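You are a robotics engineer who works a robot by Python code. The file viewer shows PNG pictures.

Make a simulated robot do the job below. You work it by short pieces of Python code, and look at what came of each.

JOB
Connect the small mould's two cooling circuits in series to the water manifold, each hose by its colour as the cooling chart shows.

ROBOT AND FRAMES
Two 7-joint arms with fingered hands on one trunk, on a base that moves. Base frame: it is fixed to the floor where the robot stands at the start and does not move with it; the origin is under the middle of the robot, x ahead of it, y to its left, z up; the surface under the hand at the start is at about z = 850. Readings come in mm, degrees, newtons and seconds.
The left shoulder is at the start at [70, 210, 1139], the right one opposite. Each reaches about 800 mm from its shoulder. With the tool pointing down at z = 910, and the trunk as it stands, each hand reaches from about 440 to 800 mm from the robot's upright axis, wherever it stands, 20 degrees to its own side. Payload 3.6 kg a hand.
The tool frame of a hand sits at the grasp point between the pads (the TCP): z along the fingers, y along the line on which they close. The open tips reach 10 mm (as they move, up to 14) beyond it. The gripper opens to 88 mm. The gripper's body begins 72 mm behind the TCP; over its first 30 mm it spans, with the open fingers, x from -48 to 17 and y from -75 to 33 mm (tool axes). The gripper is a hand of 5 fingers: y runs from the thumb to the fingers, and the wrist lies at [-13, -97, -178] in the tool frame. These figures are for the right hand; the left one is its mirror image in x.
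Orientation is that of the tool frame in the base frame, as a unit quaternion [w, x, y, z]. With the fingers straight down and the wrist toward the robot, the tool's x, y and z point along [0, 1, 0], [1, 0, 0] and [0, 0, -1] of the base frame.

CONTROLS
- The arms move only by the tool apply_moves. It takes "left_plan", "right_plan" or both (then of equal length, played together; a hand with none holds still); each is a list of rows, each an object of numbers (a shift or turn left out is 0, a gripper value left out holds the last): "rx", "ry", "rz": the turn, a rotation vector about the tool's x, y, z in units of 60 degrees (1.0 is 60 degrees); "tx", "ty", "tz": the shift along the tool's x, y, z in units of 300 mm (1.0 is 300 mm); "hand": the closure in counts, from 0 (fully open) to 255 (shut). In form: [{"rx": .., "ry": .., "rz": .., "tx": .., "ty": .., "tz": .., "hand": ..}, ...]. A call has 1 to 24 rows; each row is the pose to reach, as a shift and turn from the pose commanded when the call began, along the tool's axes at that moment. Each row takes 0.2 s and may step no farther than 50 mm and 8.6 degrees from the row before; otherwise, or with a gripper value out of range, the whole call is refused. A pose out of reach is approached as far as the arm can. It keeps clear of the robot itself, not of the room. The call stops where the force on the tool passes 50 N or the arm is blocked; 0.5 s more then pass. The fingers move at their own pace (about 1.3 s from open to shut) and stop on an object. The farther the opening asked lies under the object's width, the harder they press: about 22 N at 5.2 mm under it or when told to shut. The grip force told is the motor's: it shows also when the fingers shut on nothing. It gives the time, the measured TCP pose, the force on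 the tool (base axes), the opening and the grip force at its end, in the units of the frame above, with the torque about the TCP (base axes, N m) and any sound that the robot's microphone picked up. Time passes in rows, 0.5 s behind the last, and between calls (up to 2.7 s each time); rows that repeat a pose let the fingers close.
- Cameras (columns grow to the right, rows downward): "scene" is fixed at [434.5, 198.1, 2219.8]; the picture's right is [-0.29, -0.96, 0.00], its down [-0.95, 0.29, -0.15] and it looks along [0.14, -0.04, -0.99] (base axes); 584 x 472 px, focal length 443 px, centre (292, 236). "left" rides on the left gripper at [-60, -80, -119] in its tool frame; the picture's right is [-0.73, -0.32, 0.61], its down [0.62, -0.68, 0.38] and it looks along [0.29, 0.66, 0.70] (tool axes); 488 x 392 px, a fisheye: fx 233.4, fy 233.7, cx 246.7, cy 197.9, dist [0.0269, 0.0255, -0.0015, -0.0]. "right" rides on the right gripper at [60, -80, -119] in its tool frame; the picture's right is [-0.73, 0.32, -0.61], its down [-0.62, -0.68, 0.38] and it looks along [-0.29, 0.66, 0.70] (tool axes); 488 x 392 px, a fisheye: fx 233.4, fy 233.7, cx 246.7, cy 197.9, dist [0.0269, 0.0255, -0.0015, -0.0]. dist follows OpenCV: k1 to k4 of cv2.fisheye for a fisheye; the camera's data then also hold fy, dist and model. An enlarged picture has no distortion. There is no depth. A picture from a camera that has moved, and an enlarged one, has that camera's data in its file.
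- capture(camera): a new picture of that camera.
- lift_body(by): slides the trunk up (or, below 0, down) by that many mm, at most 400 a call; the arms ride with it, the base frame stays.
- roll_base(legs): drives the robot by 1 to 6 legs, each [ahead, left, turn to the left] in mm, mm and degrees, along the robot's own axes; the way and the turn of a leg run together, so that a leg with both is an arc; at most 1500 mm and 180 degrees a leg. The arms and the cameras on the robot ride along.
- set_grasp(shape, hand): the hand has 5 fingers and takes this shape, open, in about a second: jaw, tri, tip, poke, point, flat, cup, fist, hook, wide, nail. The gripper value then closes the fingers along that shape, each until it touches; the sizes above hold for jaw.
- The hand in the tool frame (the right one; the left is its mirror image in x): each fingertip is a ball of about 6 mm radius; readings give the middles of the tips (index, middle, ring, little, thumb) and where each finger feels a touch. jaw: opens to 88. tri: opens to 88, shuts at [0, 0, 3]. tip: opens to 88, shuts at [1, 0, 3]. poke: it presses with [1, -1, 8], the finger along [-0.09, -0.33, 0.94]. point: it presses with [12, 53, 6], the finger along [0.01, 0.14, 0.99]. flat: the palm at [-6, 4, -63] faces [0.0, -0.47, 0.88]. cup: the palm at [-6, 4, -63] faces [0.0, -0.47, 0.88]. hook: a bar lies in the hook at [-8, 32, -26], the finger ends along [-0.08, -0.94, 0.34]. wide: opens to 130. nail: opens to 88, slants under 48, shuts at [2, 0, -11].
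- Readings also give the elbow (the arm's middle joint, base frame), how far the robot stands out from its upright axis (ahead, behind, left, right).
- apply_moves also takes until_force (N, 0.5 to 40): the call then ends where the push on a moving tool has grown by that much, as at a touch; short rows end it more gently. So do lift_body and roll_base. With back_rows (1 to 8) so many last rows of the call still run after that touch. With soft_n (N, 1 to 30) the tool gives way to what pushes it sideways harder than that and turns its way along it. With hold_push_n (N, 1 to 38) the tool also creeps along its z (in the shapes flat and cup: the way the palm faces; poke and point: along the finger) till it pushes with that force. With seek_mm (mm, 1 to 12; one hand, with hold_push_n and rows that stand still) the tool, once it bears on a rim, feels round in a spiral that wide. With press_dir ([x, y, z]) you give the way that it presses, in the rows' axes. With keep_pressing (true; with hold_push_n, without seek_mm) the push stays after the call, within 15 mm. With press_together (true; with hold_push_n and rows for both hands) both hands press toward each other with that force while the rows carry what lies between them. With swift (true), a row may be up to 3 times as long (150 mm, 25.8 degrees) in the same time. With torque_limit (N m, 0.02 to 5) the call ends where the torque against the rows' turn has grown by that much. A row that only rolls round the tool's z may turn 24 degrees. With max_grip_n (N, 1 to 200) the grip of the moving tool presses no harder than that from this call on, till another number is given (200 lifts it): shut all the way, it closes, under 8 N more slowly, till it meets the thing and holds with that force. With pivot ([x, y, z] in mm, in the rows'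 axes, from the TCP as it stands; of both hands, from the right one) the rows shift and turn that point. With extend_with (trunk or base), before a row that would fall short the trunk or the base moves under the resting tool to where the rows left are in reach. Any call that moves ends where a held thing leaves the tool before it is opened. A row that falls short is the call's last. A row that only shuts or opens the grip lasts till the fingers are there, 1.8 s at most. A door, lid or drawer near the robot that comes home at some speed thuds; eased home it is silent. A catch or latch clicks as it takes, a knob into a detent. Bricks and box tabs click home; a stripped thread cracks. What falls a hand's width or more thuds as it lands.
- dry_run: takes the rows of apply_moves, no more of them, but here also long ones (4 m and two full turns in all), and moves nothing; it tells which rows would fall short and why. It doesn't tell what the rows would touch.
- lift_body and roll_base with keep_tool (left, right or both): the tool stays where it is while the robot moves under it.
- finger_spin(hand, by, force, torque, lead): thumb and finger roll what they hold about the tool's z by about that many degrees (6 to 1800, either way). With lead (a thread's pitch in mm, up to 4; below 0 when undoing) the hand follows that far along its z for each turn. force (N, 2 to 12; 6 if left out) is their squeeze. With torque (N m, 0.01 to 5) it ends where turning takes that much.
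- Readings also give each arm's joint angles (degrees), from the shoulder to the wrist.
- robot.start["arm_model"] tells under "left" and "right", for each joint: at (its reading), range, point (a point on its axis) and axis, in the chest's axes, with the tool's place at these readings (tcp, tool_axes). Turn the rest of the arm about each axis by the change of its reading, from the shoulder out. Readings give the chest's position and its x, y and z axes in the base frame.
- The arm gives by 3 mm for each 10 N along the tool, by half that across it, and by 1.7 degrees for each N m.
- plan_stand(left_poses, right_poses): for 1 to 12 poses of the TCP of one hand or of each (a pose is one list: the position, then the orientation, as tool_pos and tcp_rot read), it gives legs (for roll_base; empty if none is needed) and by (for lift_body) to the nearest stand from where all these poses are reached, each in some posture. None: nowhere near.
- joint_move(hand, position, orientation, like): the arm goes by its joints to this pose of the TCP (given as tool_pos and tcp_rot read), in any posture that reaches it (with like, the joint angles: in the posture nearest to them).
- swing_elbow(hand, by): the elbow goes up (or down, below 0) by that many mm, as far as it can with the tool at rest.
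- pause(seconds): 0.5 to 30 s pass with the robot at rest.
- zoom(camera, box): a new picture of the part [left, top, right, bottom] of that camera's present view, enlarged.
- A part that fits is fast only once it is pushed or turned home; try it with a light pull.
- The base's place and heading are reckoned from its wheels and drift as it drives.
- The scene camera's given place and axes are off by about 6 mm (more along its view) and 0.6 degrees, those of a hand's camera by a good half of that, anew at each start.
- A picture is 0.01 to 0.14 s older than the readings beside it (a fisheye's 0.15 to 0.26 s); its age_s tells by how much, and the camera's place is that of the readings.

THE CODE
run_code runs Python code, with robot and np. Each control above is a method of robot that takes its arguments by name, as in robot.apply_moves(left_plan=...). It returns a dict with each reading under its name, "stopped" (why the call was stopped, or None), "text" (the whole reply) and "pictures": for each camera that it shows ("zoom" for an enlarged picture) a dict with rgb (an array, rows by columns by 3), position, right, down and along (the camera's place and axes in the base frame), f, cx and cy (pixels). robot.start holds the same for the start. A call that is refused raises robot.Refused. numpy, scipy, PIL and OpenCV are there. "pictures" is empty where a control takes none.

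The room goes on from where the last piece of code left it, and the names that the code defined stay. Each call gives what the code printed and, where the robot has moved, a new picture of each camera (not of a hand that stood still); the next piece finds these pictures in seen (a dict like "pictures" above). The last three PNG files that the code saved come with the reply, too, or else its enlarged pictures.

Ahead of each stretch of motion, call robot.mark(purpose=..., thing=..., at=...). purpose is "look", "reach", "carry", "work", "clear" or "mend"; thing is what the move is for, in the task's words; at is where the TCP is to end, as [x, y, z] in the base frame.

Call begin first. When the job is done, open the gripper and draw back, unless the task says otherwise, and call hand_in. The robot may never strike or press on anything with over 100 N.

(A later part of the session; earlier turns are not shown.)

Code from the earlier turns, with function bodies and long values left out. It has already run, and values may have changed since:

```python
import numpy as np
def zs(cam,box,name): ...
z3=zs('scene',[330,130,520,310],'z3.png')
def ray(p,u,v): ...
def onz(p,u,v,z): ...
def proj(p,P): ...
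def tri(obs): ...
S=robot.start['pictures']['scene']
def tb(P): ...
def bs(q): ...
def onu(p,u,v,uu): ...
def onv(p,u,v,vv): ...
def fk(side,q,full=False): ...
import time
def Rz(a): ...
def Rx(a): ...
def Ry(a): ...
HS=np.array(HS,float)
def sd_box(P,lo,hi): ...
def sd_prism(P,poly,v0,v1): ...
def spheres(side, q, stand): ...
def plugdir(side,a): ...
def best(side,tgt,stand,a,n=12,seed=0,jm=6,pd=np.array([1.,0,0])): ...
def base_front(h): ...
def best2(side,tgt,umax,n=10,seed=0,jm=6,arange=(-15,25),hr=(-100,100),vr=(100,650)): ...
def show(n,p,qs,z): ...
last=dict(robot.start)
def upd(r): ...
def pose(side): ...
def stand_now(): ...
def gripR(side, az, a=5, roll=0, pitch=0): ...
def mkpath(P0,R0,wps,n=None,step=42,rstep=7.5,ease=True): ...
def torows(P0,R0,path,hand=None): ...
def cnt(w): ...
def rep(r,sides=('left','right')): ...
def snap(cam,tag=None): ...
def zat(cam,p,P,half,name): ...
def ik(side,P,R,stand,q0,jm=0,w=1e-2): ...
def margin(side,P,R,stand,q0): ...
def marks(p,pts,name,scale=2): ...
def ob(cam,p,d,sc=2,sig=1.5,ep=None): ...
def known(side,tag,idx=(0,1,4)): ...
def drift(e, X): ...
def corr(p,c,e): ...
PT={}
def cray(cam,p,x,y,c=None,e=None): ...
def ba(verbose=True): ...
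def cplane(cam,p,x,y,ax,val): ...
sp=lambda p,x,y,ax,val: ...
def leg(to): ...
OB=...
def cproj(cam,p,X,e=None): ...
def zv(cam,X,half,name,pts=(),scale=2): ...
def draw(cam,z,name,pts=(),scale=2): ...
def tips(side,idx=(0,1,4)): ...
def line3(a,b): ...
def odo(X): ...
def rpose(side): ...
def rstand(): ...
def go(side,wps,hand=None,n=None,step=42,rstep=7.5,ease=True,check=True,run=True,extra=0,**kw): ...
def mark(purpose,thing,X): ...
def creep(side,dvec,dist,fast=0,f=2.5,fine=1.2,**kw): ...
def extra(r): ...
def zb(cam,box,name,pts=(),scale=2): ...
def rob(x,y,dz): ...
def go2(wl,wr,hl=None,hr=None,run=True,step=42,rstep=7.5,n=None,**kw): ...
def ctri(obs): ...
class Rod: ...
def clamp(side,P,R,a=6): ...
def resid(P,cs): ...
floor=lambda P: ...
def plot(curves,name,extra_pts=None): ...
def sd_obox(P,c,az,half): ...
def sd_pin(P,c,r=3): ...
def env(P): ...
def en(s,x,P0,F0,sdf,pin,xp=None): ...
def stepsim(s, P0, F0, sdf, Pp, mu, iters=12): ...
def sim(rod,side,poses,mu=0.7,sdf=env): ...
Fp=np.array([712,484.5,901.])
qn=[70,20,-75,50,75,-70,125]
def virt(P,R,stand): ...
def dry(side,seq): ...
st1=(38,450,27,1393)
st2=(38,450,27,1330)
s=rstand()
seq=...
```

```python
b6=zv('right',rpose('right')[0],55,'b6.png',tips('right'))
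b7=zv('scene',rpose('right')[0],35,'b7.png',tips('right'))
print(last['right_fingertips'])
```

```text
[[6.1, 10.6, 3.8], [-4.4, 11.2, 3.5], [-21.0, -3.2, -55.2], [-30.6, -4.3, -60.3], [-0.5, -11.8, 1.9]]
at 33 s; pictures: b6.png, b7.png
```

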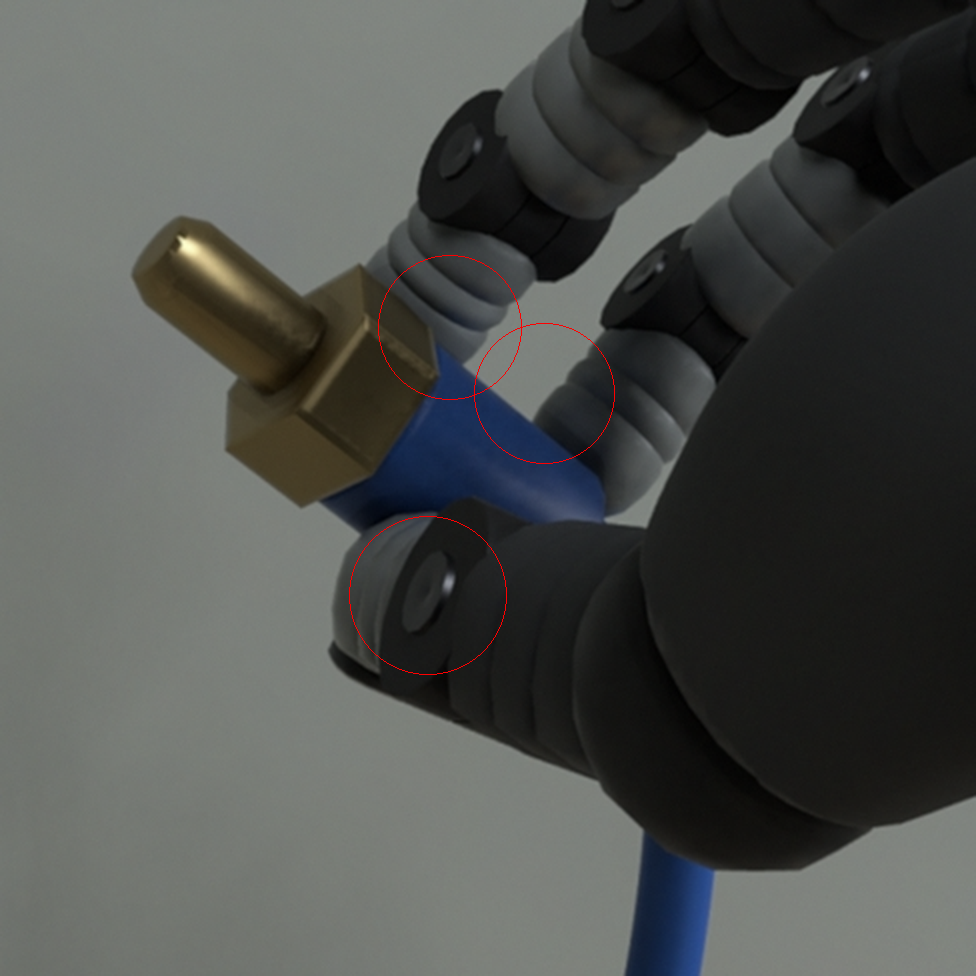

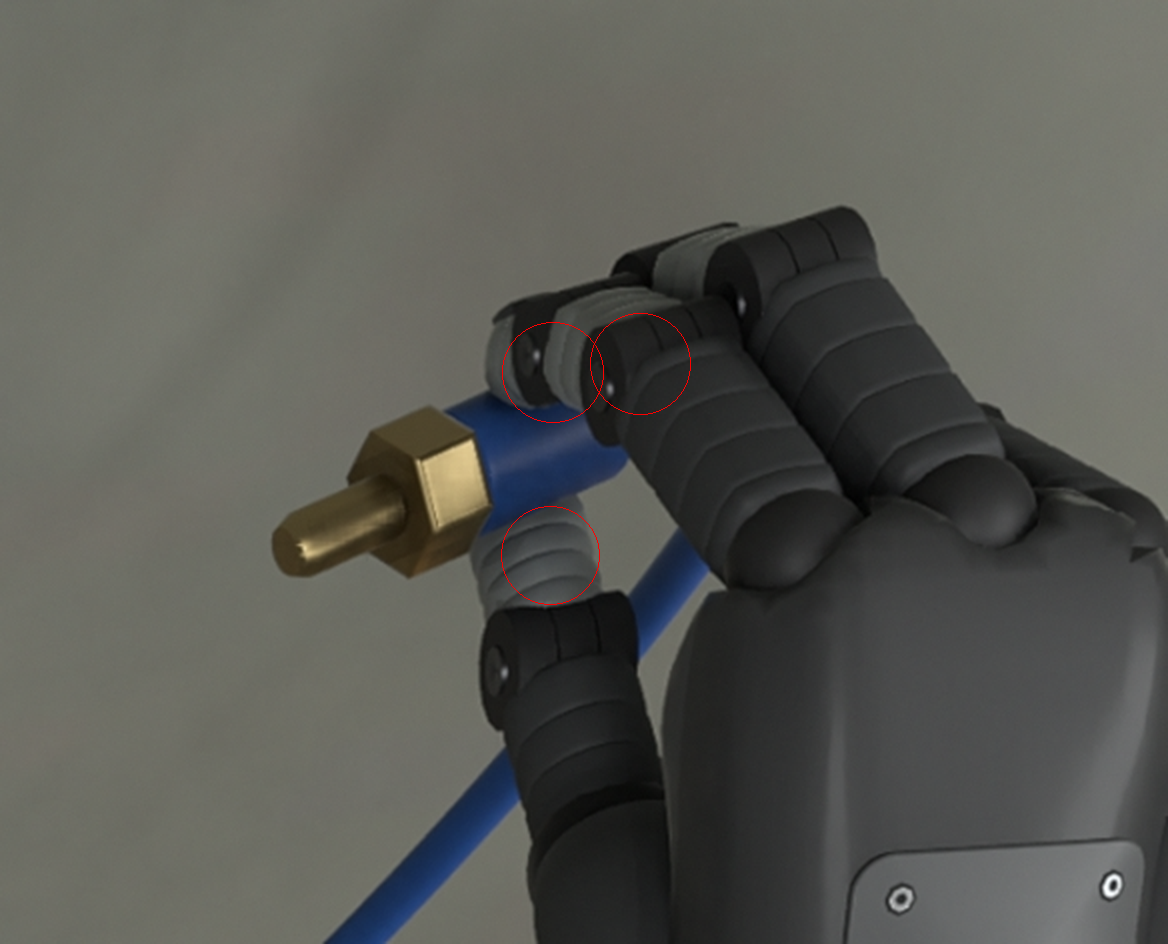

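```python
r=robot.capture(camera='right');print([k for k in r.keys()]);print(r['text'][:1500])
def inhand(side,X):
    P,R=rpose(side);return R.T@(X-P)
tp=ctri([('right',b6,162,252),('scene',b7,289,548)]);rt=ctri([('right',b6,291,356),('scene',b7,385,508)])
print(tp,rt,inhand('right',tp[0]),inhand('right',rt[0]))
```

```text
['stopped', 'text', 'taken', 'pictures']
taken
(array([ 759.4,  -36.5, 1544.4]), array([1.6, 1.6])) (array([ 763.7,  -49.7, 1543.5]), array([2.1, 2.1])) [34.1 -6.  -3.1] [20.9 -4.   0.7]
at 36 s; pictures: none, as the robot has not moved
```

```python
b8=zv('right',rpose('right')[0],55,'b8.png')
r=upd(robot.swing_elbow(hand='right',by=-110));rep(r,('right',));print(extra(r),last['right_elbow'],last['right_fingertips'])
seq=[([800,290,1520],gripR('right',70,6,-50,40),st1),([780,320,1360],gripR('right',60,6,-20,25),st1),([700,400,1150],gripR('right',25,6,25),st1),
     ([700,400,1087],gripR('right',25,6,25),st2),([660,470,960],gripR('right',0,6,48),st2),(Fp,gripR('right',0,6,48),st2)]
print(dry('right',seq))
b9=zv('right',rpose('right')[0],55,'b9.png',tips('right'))
```

```text
t 42.1 stopped None stand [  36.2  198.1   28.  1392.8]
right P [ 768.3  -72.4 1544.1] F [ 0.2  0.2 -1. ] w 8.6 g 21.8 q [44.4, 53.5, 20.2, 102.2, 24.5, -62.9, 13.1]
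['right_touch: [[7.0, 8.0, 2.5], [-4.0, 9.1, 5.0], -, -, [2.4, -6.0, 1.8]]'] [404.4, -191.7, 1288.6] [[8.4, 11.2, 3.5], [-4.1, 9.1, 2.8], [-21.0, -3.2, -55.2], [-30.6, -4.3, -60.3], [0.3, -10.2, 2.7]]
every row is in reach
at 43 s; pictures: scene, b8.png, b9.png
```

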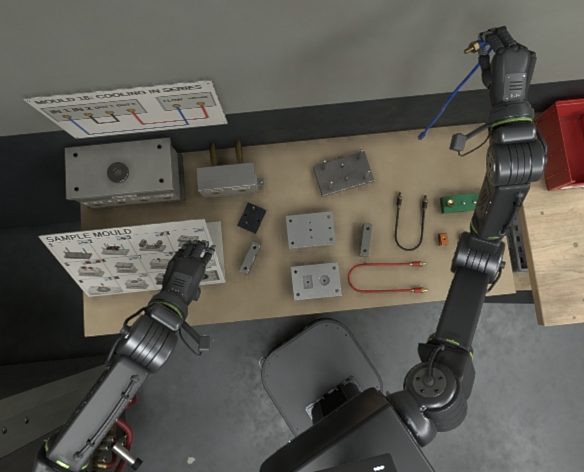

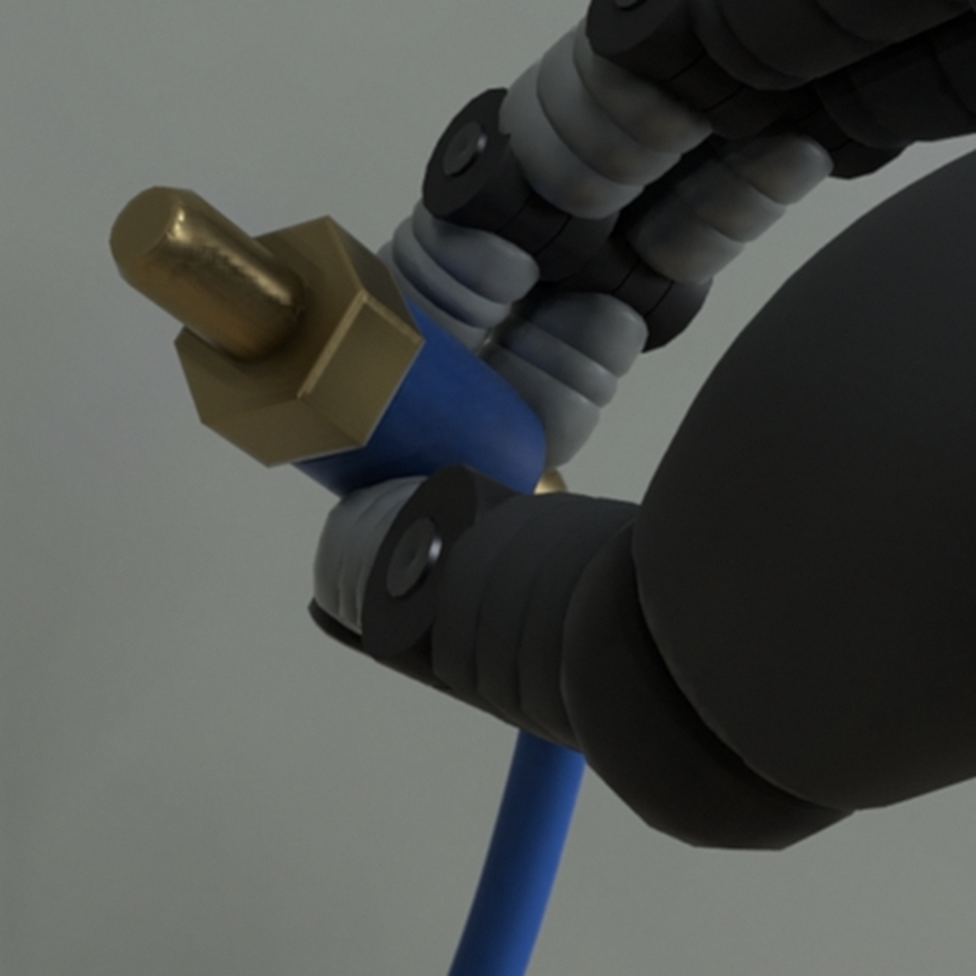

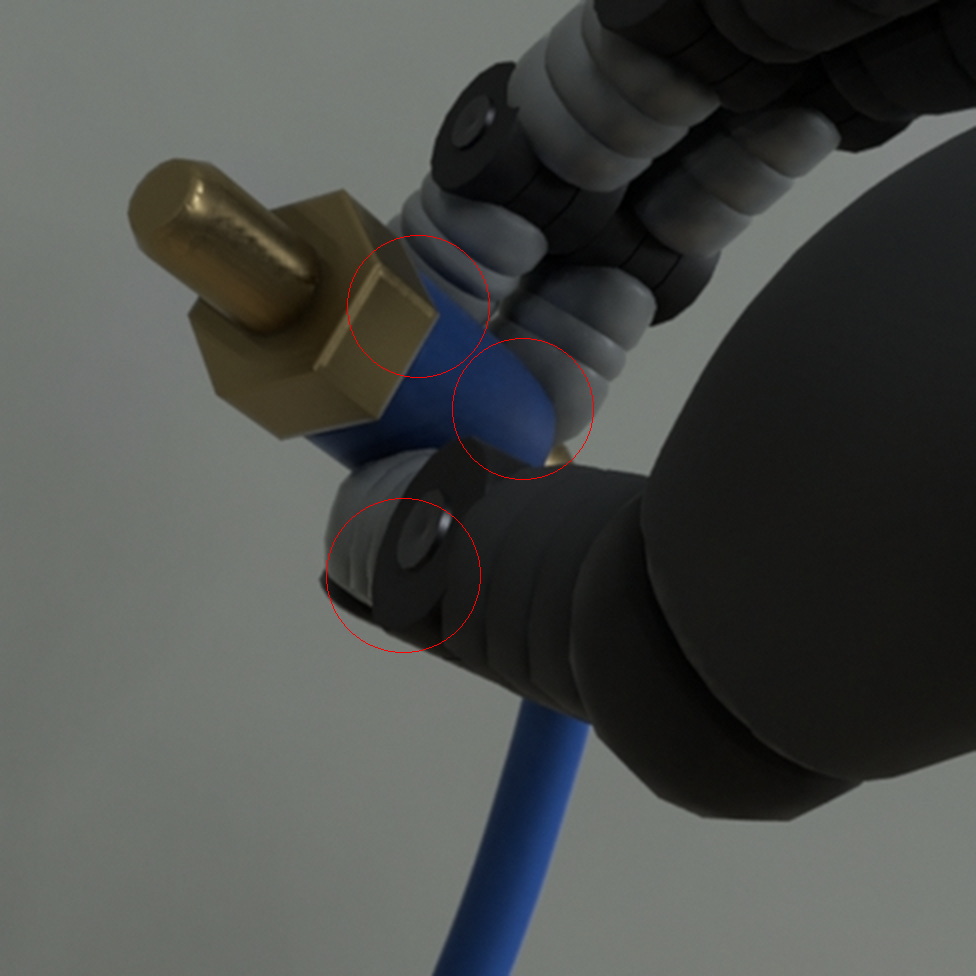

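```python
PINS=[sp(z3,*q,2,944) for q in[(28,82),(46,138),(126,53),(146,108)]];print(PINS)
print([sp(z3,*q,2,866) for q in[(0,92),(133,57),(158,132),(22,168)]],[sp(S,*q,2,890) for q in[(286,215),(331,211),(335,243),(288,248)]])
t=time.time()
def run_blue(lu,lv,end,nm,mu=.7):
    R_a=gripR('right',75,6,-45,25);P_a=np.array([lu,lv,1440.])
    rod=Rod(209,40,1,2.8e6,750,1.2);rod.solve(*clamp('right',P_a,R_a))
    wp=[(np.array([lu-10,lv+5,1360.]),gripR('right',60,6,-25,20)),(np.array([end[0]+10,end[1]+15,1150.]),gripR('right',20,6,15,5)),(np.array([end[0],end[1]+5,980.]),gripR('right',0,6,35)),(np.array(end,float),gripR('right',-5,6,35))]
    cur=sim(rod,'right',[(P_a,R_a)]+mkpath(P_a,R_a,wp,n=80,ease=False),mu=mu);plot(cur[::10],nm)
    print(nm,cur[0][-2:],cur[-1][-2:],time.time()-t);return cur
c=run_blue(835,300,(705,310,870),'s1.png');c=run_blue(850,330,(690,315,870),'s2.png')
s=rstand()
for cz in(1393,1250,1180):print(cz,margin('right',np.array([705,310,870.]),gripR('right',-5,6,35),(s[0],s[1],s[2],cz),qn))
```

```text
[array([784.3, 150. , 944. ]), array([717.3, 136.9, 944. ]), array([807.1,  35.4, 944. ]), array([740.7,  20.7, 944. ])]
[array([799.6, 177. , 866. ]), array([827.1,  12.7, 866. ]), array([731.6,  -5.8, 866. ]), array([703.9, 160.8, 866. ])] [array([644.1, 279.2, 890. ]), array([642.9, 141.4, 890. ]), array([543.9, 140.3, 890. ]), array([542.8, 282.9, 890. ])]
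s1.png [[825.4 233.  911.6]
 [826.1 232.  861.6]] [[753.5 251.4 861.4]
 [802.9 248.4 854.5]] 9.832205057144165
s2.png [[840.4 263.  911.6]
 [841.1 262.  861.6]] [[764.7 276.1 853.9]
 [810.2 296.7 852.1]] 18.01595902442932
1393 None
1250 (19.6, [85.0, 20.0, -127.0, 48.0, 109.0, -58.0, 152.0], 143)
1180 (16.9, [96.0, 23.0, -130.0, 58.0, 111.0, -62.0, 155.0], 143)
at 43 s; pictures: s1.png, s2.png
```

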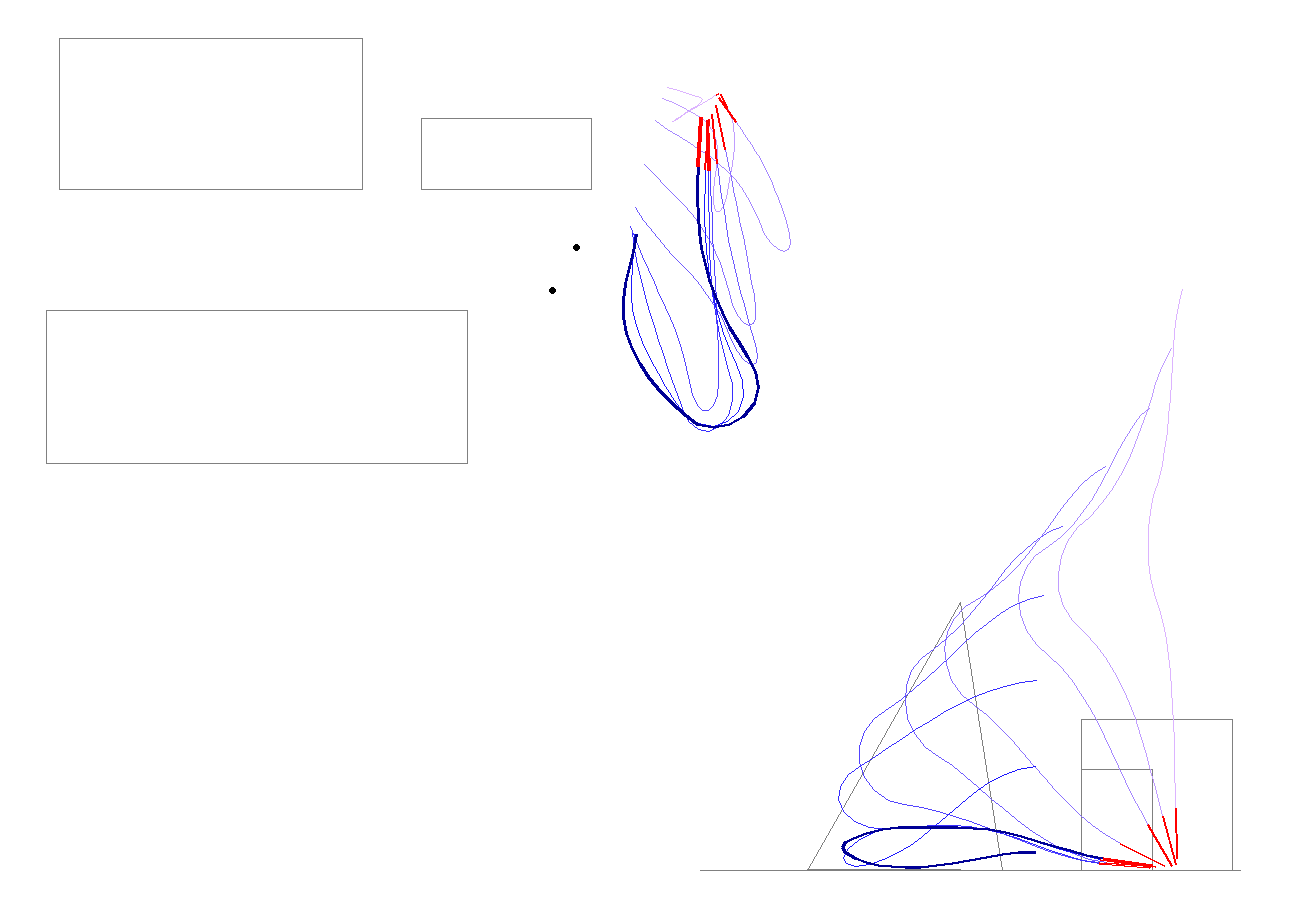

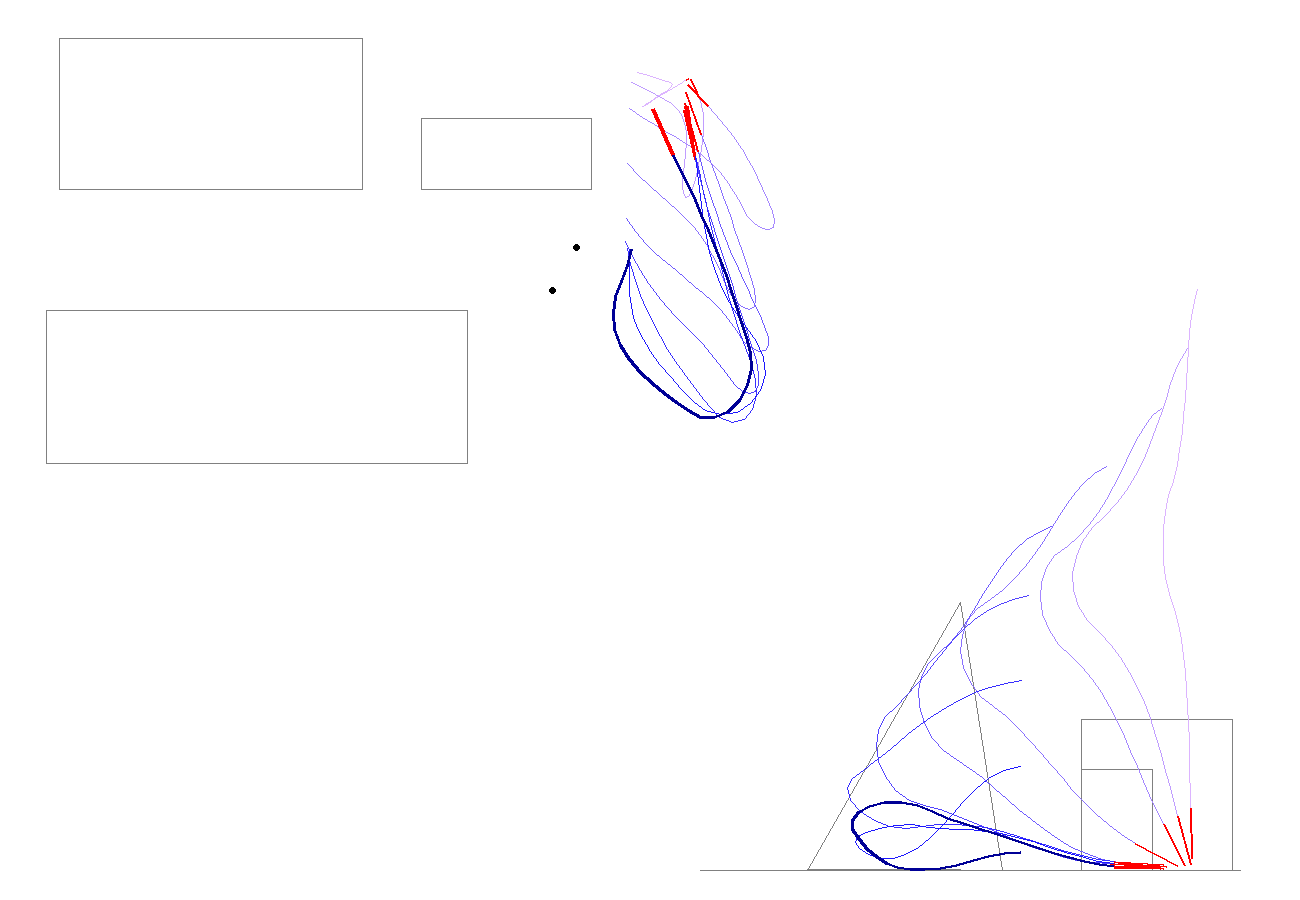

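```python
def smooth(side,wps,n,hand=None,**kw):
    P0,R0=rpose(side);dense=[(P0,R0)]+mkpath(P0,R0,wps,n=200,ease=False)
    t=np.arange(1,n+1)/n;ix=np.round(200*(t-np.sin(2*np.pi*t)/(2*np.pi)*0.8)).astype(int)
    if isinstance(hand,tuple):hand=np.linspace(hand[0],hand[1],n)
    rows=torows(P0,R0,[dense[i] for i in ix],hand);t=robot.dry_run(**{side+'_plan':rows})['text']
    if 'every row is in reach' not in t:print(t.split('\n')[0]);raise RuntimeError('reach')
    r=upd(robot.apply_moves(**{side+'_plan':rows},**kw));rep(r,(side,));print(' room',rpose(side)[0],extra(r));return r
mark('carry','blue hose',[705,310,870])
r=smooth('right',[(np.array([795,160,1555.]),gripR('right',78,6,-52,12)),(np.array([820,290,1510.]),gripR('right',72,6,-45,20))],18)
c1_=zv('left',np.array([810,230,1000.]),70,'c1.png');c2_=zv('scene',np.array([810,230,1000.]),50,'c2.png');c3_=zv('right',rpose('right')[0],55,'c3.png')
```

```text
t 49.0 stopped None stand [  35.4  200.3   28.  1393.6]
right P [ 823.6  291.3 1510.2] F [-0.3 -0.5 -1. ] w 8.5 g 21.8 q [75.0, 5.9, -14.4, 69.5, -35.0, -74.7, 57.2]
 room [ 821.2  292.  1510.2] ['right_touch: [[6.8, 8.2, 2.9], [-3.9, 9.0, 5.9], -, -, [1.6, -5.8, 1.4]]', "right joints allow a turn about the tool's z of: [50.0, -130.0]"]
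at 49 s; pictures: scene, right, c1.png, c2.png, c3.png
```

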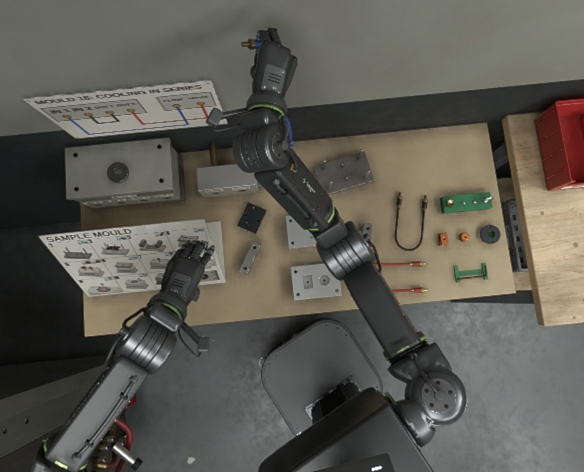

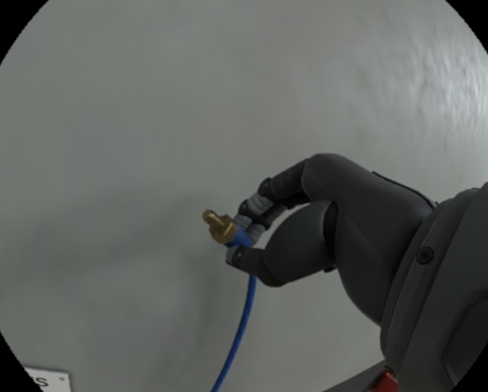

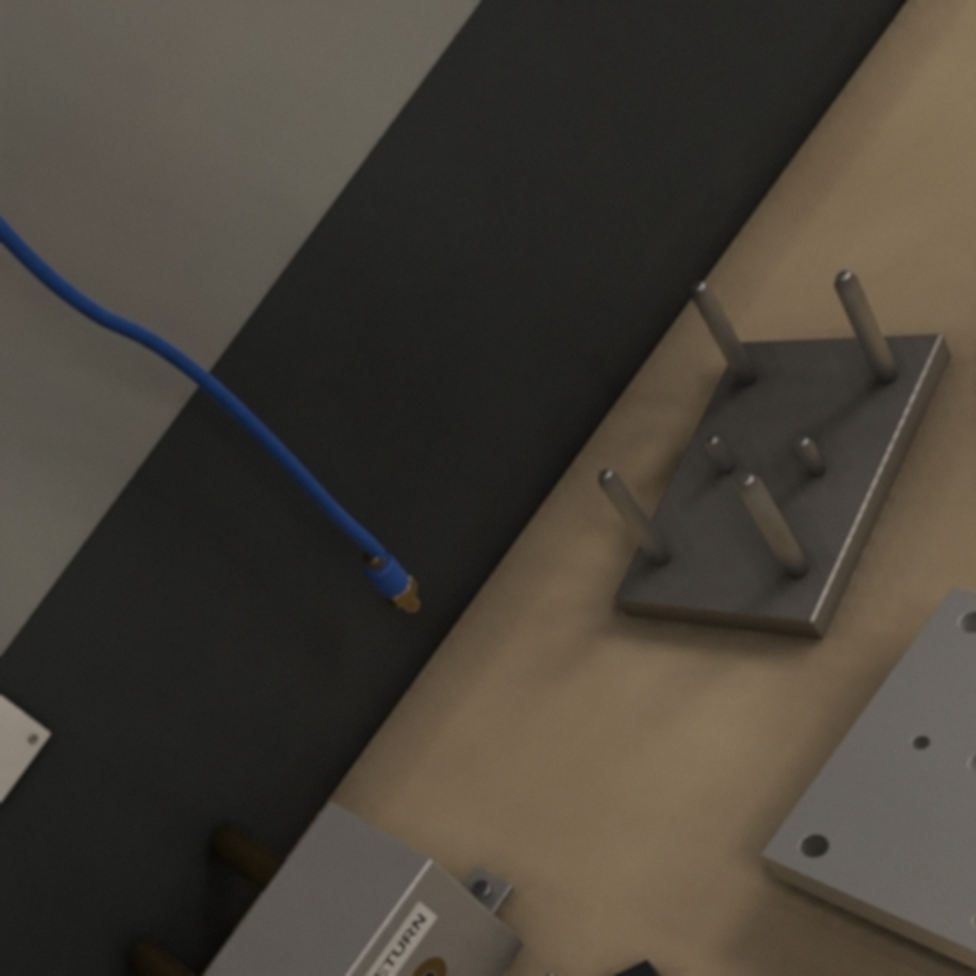

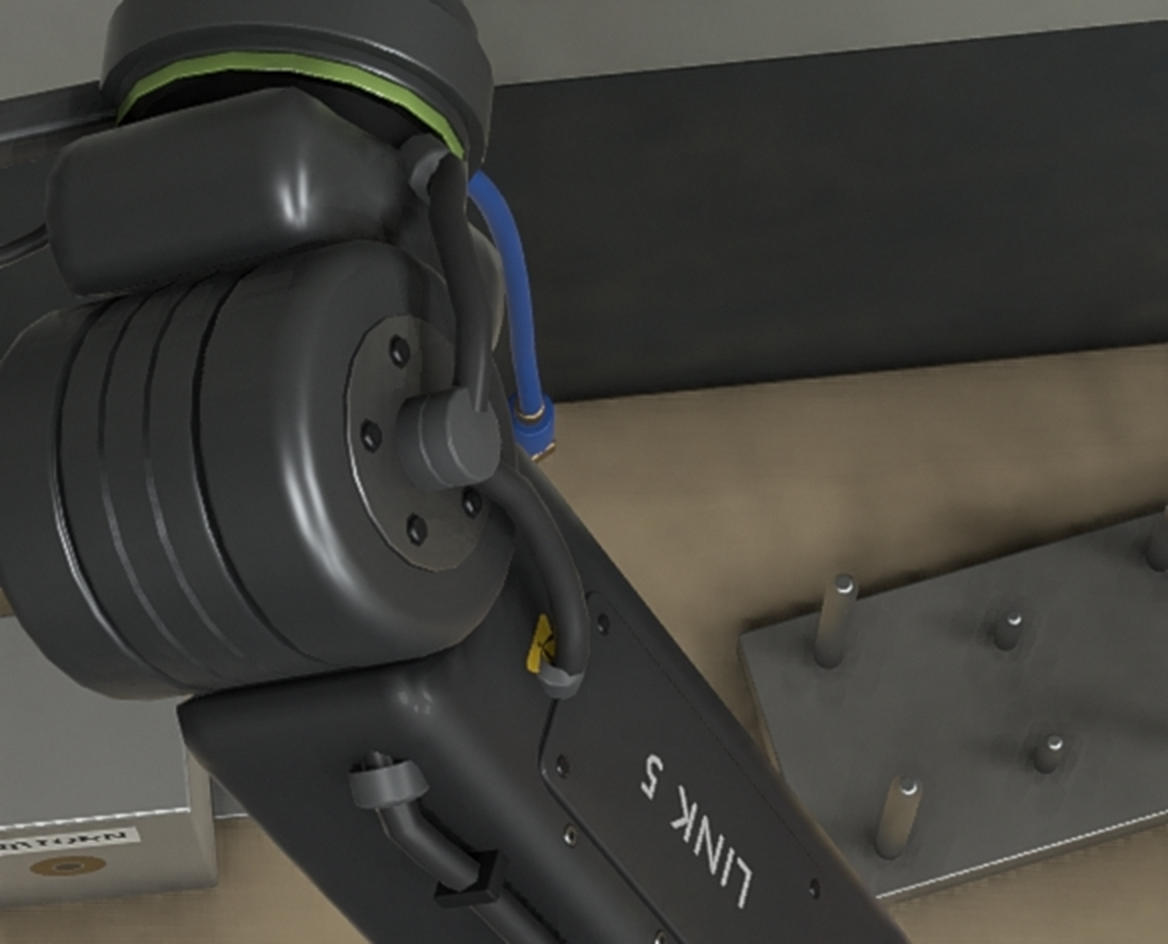

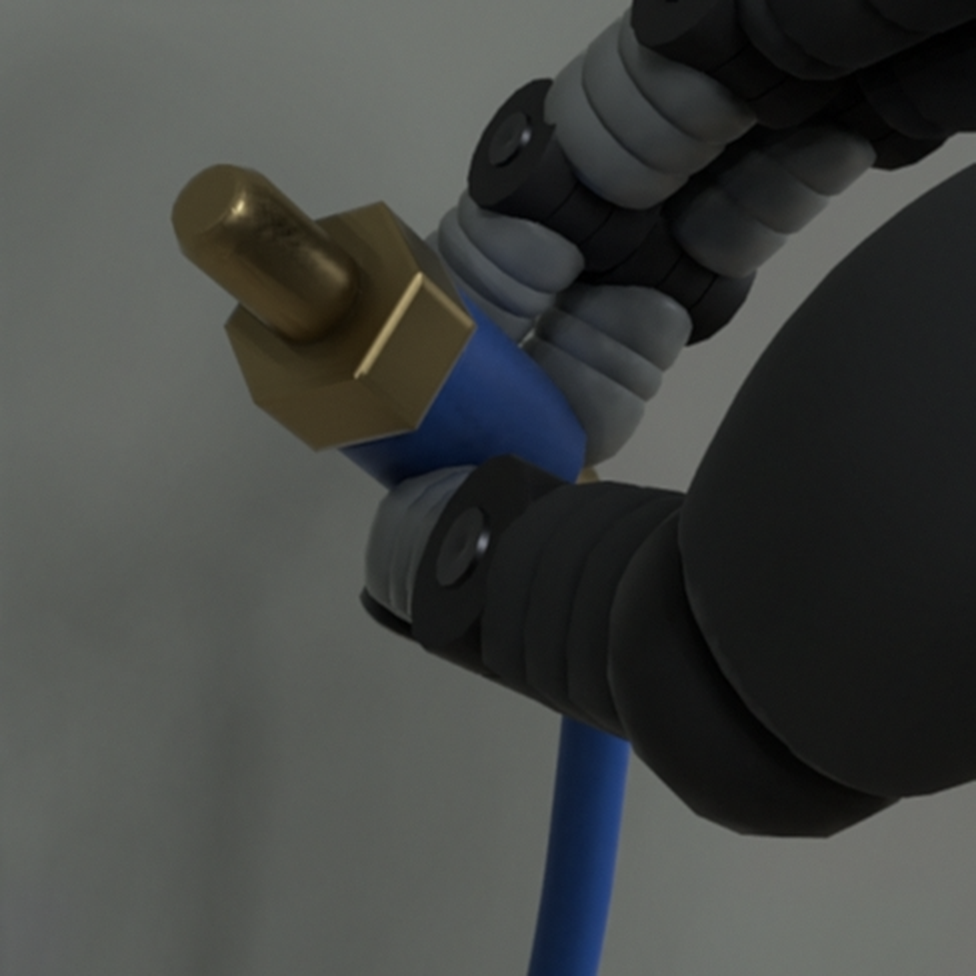

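```python
fb=ctri([('left',c1_,375,558),('scene',c2_,531,410)]);print(fb)
seq=[([790,300,1380],gripR('right',62,6,-30,12),s),([740,335,1150],gripR('right',15,6,15,0),s)]
s2=(s[0],s[1],s[2],1250)
seq+=[([740,335,1007],gripR('right',15,6,15,0),s2),([708,318,930],gripR('right',-5,6,35),s2),([705,310,872],gripR('right',-5,6,35),s2)]
print(dry('right',seq))
```

```text
(array([840.2, 245.4, 980.7]), array([2.8, 2.8]))
right hand would fall short: row 2, 3, 4, 5 (row 2: the arm would meet the robot's body; short by 159.0 mm and 42.0 degrees; another posture of the arm reaches the last pose; with extend_with the robot looks for a place from which the rows are in reach)
at 49 s; pictures: scene
```

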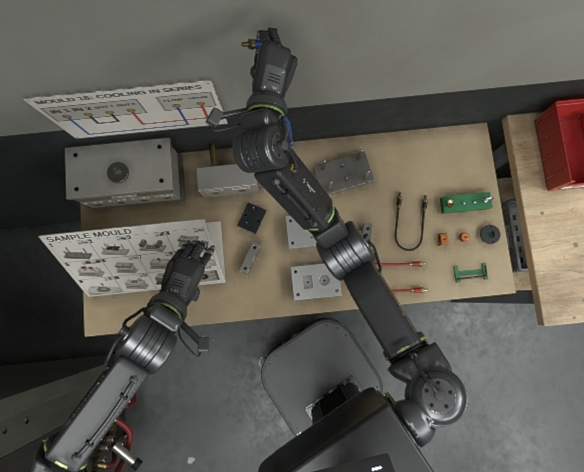

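```python
print(last['right_elbow'])
r=upd(robot.swing_elbow(hand='right',by=170));rep(r,('right',));print(extra(r),last['right_elbow'])
s=rstand();s2=(s[0],s[1],s[2],1250)
seq=[([790,300,1380],gripR('right',62,6,-30,12),s),([740,335,1150],gripR('right',15,6,15,0),s)]
seq+=[([740,335,1007],gripR('right',15,6,15,0),s2),([708,318,930],gripR('right',-5,6,35),s2),([705,310,872],gripR('right',-5,6,35),s2)]
print(dry('right',seq))
```

```text
[494.4, 71.4, 1342.5]
t 50.6 stopped None stand [  35.   200.3   28.  1393.2]
right P [ 823.6  291.  1510.1] F [ 0.4  1.1 -0.4] w 8.5 g 21.8 q [81.5, 18.6, -37.1, 69.4, -17.0, -81.2, 70.8]
['right_touch: [[7.2, 7.8, 2.4], [-3.0, 8.7, 5.6], -, -, [1.3, -6.2, 2.8]]', 'right hand out of reach, approached as far as the arm can: row 1'] [504.8, 13.7, 1369.6]
right hand would fall short: row 2, 3, 4, 5 (row 2: the arm would meet the robot's body; short by 157.0 mm and 41.0 degrees; another posture of the arm reaches the last pose; with extend_with the robot looks for a place from which the rows are in reach)
at 51 s; pictures: scene
```

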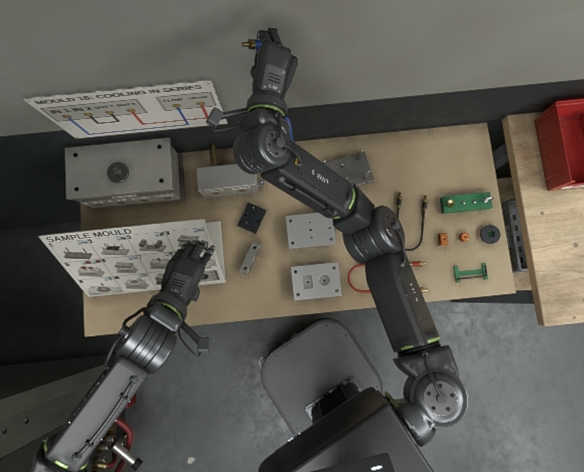

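```python
def fkr(side,q,stand):
    p,Rt=fk(side,q);Rb=Rz(stand[2]);return Rb@p+np.array([stand[0],stand[1],stand[3]]),Rb@Rt
def describe(side,R,a=6):
    d=R@plugdir(side,a);j=R@np.array([0,.604,.797]);return f"az {np.degrees(np.arctan2(d[1],d[0])):.0f} pitch {np.degrees(np.arcsin(d[2])):.0f} j7 {j.round(2).tolist()}"
q0=np.array(last['right_joint angles']);s2=(s[0],s[1],s[2],1250)
for qt in([85,20,-127,48,109,-58,152],[85,20,-127,48,-71,58,-28]):
    qt=np.array(qt,float);seq=[]
    for t in np.linspace(0,1,11)[1:]:
        P,R=fkr('right',q0+(qt-q0)*t,s2);seq.append((P,R,s2));print(round(t,1),P,describe('right',R))
    print(dry('right',seq))
```

```text
0.1 [ 810.8  349.8 1317.7] az 77 pitch 22 j7 [0.98, -0.05, -0.2]
0.2 [ 798.9  392.7 1255.9] az 79 pitch 24 j7 [0.94, 0.05, -0.34]
0.3 [ 782.7  420.1 1191. ] az 76 pitch 25 j7 [0.87, 0.11, -0.49]
0.4 [ 764.4  432.7 1127.1] az 70 pitch 26 j7 [0.77, 0.13, -0.63]
0.5 [ 746.2  432.3 1067. ] az 60 pitch 24 j7 [0.65, 0.12, -0.75]
0.6 [ 729.7  421.2 1012.8] az 49 pitch 21 j7 [0.52, 0.09, -0.85]
0.7 [716.5 401.7 965.6] az 37 pitch 16 j7 [0.4, 0.05, -0.92]
0.8 [707.4 376.  925.9] az 24 pitch 10 j7 [0.27, 0.0, -0.96]
0.9 [703.2 345.8 893.6] az 10 pitch 4 j7 [0.16, -0.03, -0.99]
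1.0 [703.9 312.5 868.5] az -5 pitch -0 j7 [0.08, -0.04, -1.0]
every row is in reach
0.1 [ 820.8  337.  1381.6] az 82 pitch 1 j7 [0.99, -0.06, 0.16]
0.2 [ 816.   388.9 1377.8] az 86 pitch -22 j7 [0.93, 0.15, 0.33]
0.3 [ 803.3  443.1 1355.8] az 83 pitch -44 j7 [0.83, 0.4, 0.4]
0.4 [ 784.9  492.6 1312.3] az 62 pitch -65 j7 [0.69, 0.65, 0.33]
0.5 [ 763.7  529.  1247.6] az 4 pitch -68 j7 [0.53, 0.83, 0.14]
0.6 [ 742.8  543.7 1165.6] az -25 pitch -52 j7 [0.39, 0.91, -0.13]
0.7 [ 725.2  529.8 1074.8] az -29 pitch -32 j7 [0.27, 0.85, -0.45]
0.8 [712.6 484.4 986.7] az -25 pitch -15 j7 [0.17, 0.65, -0.74]
0.9 [705.9 409.5 914. ] az -16 pitch -4 j7 [0.11, 0.34, -0.93]
1.0 [703.9 312.5 868.5] az -5 pitch -0 j7 [0.08, -0.04, -1.0]
right hand would fall short: row 7, 8, 9, 10 (row 7: the arm is stretched; short by 60.0 mm and 213.0 degrees; another posture of the arm reaches the last pose; with extend_with the robot looks for a place from which the rows are in reach)
at 51 s; pictures: scene
```

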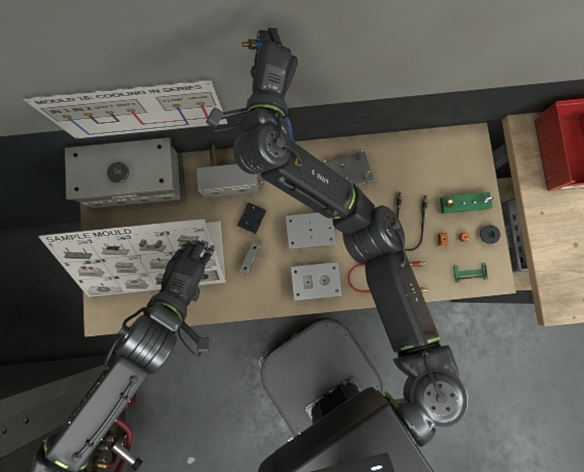

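```python
qt=np.array([85,20,-127,48,109,-58,152.]);Pj=[fkr('right',q0+(qt-q0)*t,s2) for t in np.linspace(0,1,11)]
pos=[None,(795,335,1317),(780,368,1256),(765,385,1191),(748,385,1127),(730,368,1067),(718,345,1015),(710,325,970),(706,314,935),(705,311,908),(705,310,888)]
wp=[(np.array(p,float),Pj[i][1]) for i,p in enumerate(pos) if p]
print(dry('right',[(P,R,s2) for P,R in wp]))
P0,R0=rpose('right');rod=Rod(209,40,1,2.8e6,750,1.2);off=np.array([25,0,0]);rod.solve(*clamp('right',P0+off,R0))
cur=sim(rod,'right',[(P0+off,R0)]+mkpath(P0+off,R0,[(P0+off+[0,0,-143],R0)]+wp,n=90,ease=False));plot(cur[::10],'s1.png');print(cur[0][-2:],cur[-1][-2:])
for P,R in wp[-5:]:
    X=P+HS[:,:3]@R.T;print((np.minimum(OB['manif'](X),sd_pin(X,PT['bp1']))-HS[:,3]).min().round(1),(env(X)-HS[:,3]).min().round(1))
```

```text
right hand would fall short: row 5, 6, 7, 8, 9, 10 (row 5: the arm would meet the robot's body; short by 12.0 mm and 2.0 degrees; another posture of the arm reaches the last pose; with extend_with the robot looks for a place from which the rows are in reach)
[[831.7 221.5 984.9]
 [832.3 220.4 934.9]] [[755.2 226.1 854.3]
 [799.4 202.8 856. ]]
52.1 52.1
33.5 33.5
37.9 37.9
38.0 15.5
36.4 2.0
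at 51 s; pictures: scene, s1.png
```

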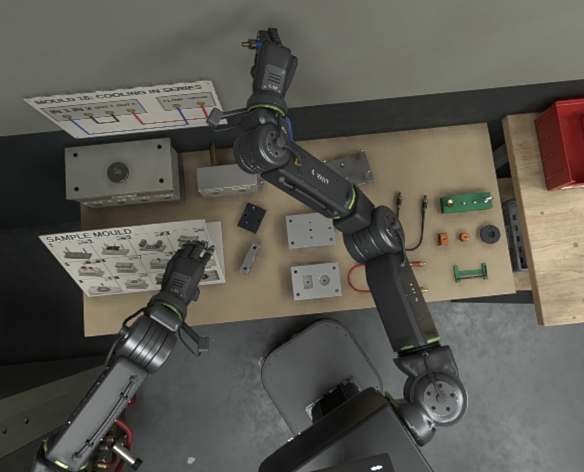

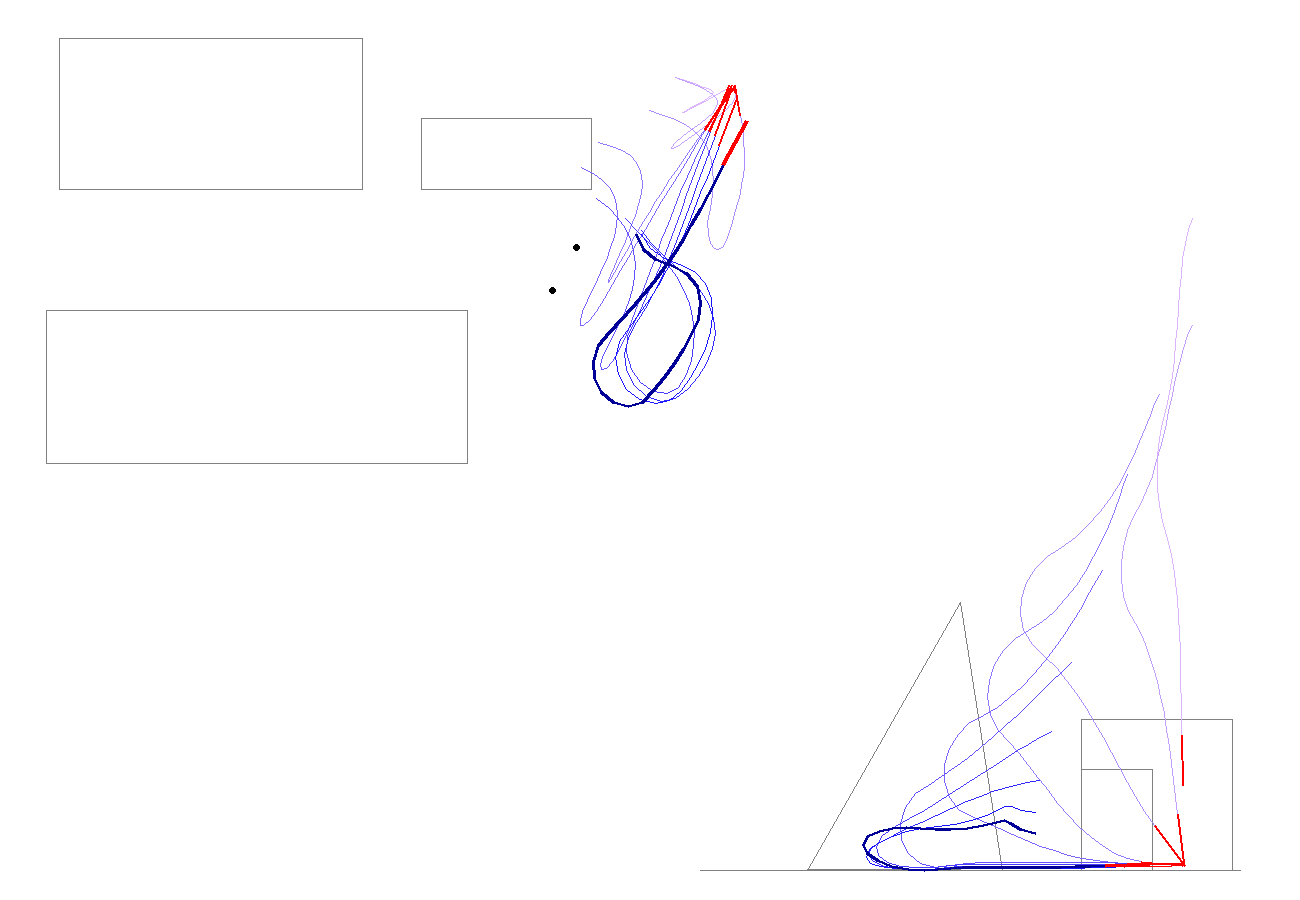

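```python
s=rstand();P0,R0=rpose('right')
for dz in(100,):
  for tgt,azt in[((700,322,1030),-8),((700,330,1080),-12)]:
    Pa=P0+[-18,-5,-dz];qa,e=ik('right',Pa,R0,s,q0,jm=3)
    m=margin('right',np.array(tgt,float),gripR('right',azt,6,35),s,qt);qb=np.array(m[1]);qb,_=ik('right',np.array(tgt,float),gripR('right',azt,6,35),s,qb)
    wp=[fkr('right',qa+(qb-qa)*t,s) for t in np.linspace(0,1,9)]
    print(qa,e,m,[p[0].round(0).tolist() for p in wp]);print(dry('right',[(P,R,s) for P,R in wp]))
    rod=Rod(209,40,1,2.8e6,750,1.2);rod.solve(*clamp('right',P0+off,R0))
    full=wp+[(np.array([tgt[0],tgt[1]-5,875.]),wp[-1][1])]
    cur=sim(rod,'right',[(P0+off,R0)]+mkpath(P0+off,R0,[(wp[0][0]+off,wp[0][1])]+full[1:],n=90,ease=False));plot(cur[::10],f's{-azt}.png');print(cur[-1][-2:])
    if azt==-8:wpA=wp
    else:wpB=wp
```

```text
[ 60.9  15.  -24.6  82.2 -30.8 -78.   68.8] 0.0026795532545843322 (15.3, [89.0, 19.0, -132.0, 51.0, 113.0, -58.0, 157.0], 159) [[803.0, 287.0, 1410.0], [778.0, 388.0, 1362.0], [741.0, 455.0, 1298.0], [703.0, 486.0, 1227.0], [675.0, 486.0, 1160.0], [660.0, 462.0, 1104.0], [660.0, 422.0, 1062.0], [674.0, 374.0, 1038.0], [700.0, 322.0, 1030.0]]
every row is in reach
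[[751.9 268.  854.9]
 [797.  246.6 855. ]]
[ 60.9  15.  -24.6  82.2 -30.8 -78.   68.8] 0.0026795532545843322 (10.6, [97.0, 18.0, -136.0, 55.0, 119.0, -60.0, 161.0], 154) [[803.0, 287.0, 1410.0], [773.0, 394.0, 1373.0], [732.0, 465.0, 1317.0], [692.0, 499.0, 1253.0], [663.0, 499.0, 1190.0], [650.0, 475.0, 1137.0], [654.0, 434.0, 1101.0], [671.0, 384.0, 1081.0], [700.0, 330.0, 1080.0]]
every row is in reach
[[730.2 285.  859.1]
 [779.  274.4 861.5]]
at 51 s; pictures: scene, s8.png, s12.png
```

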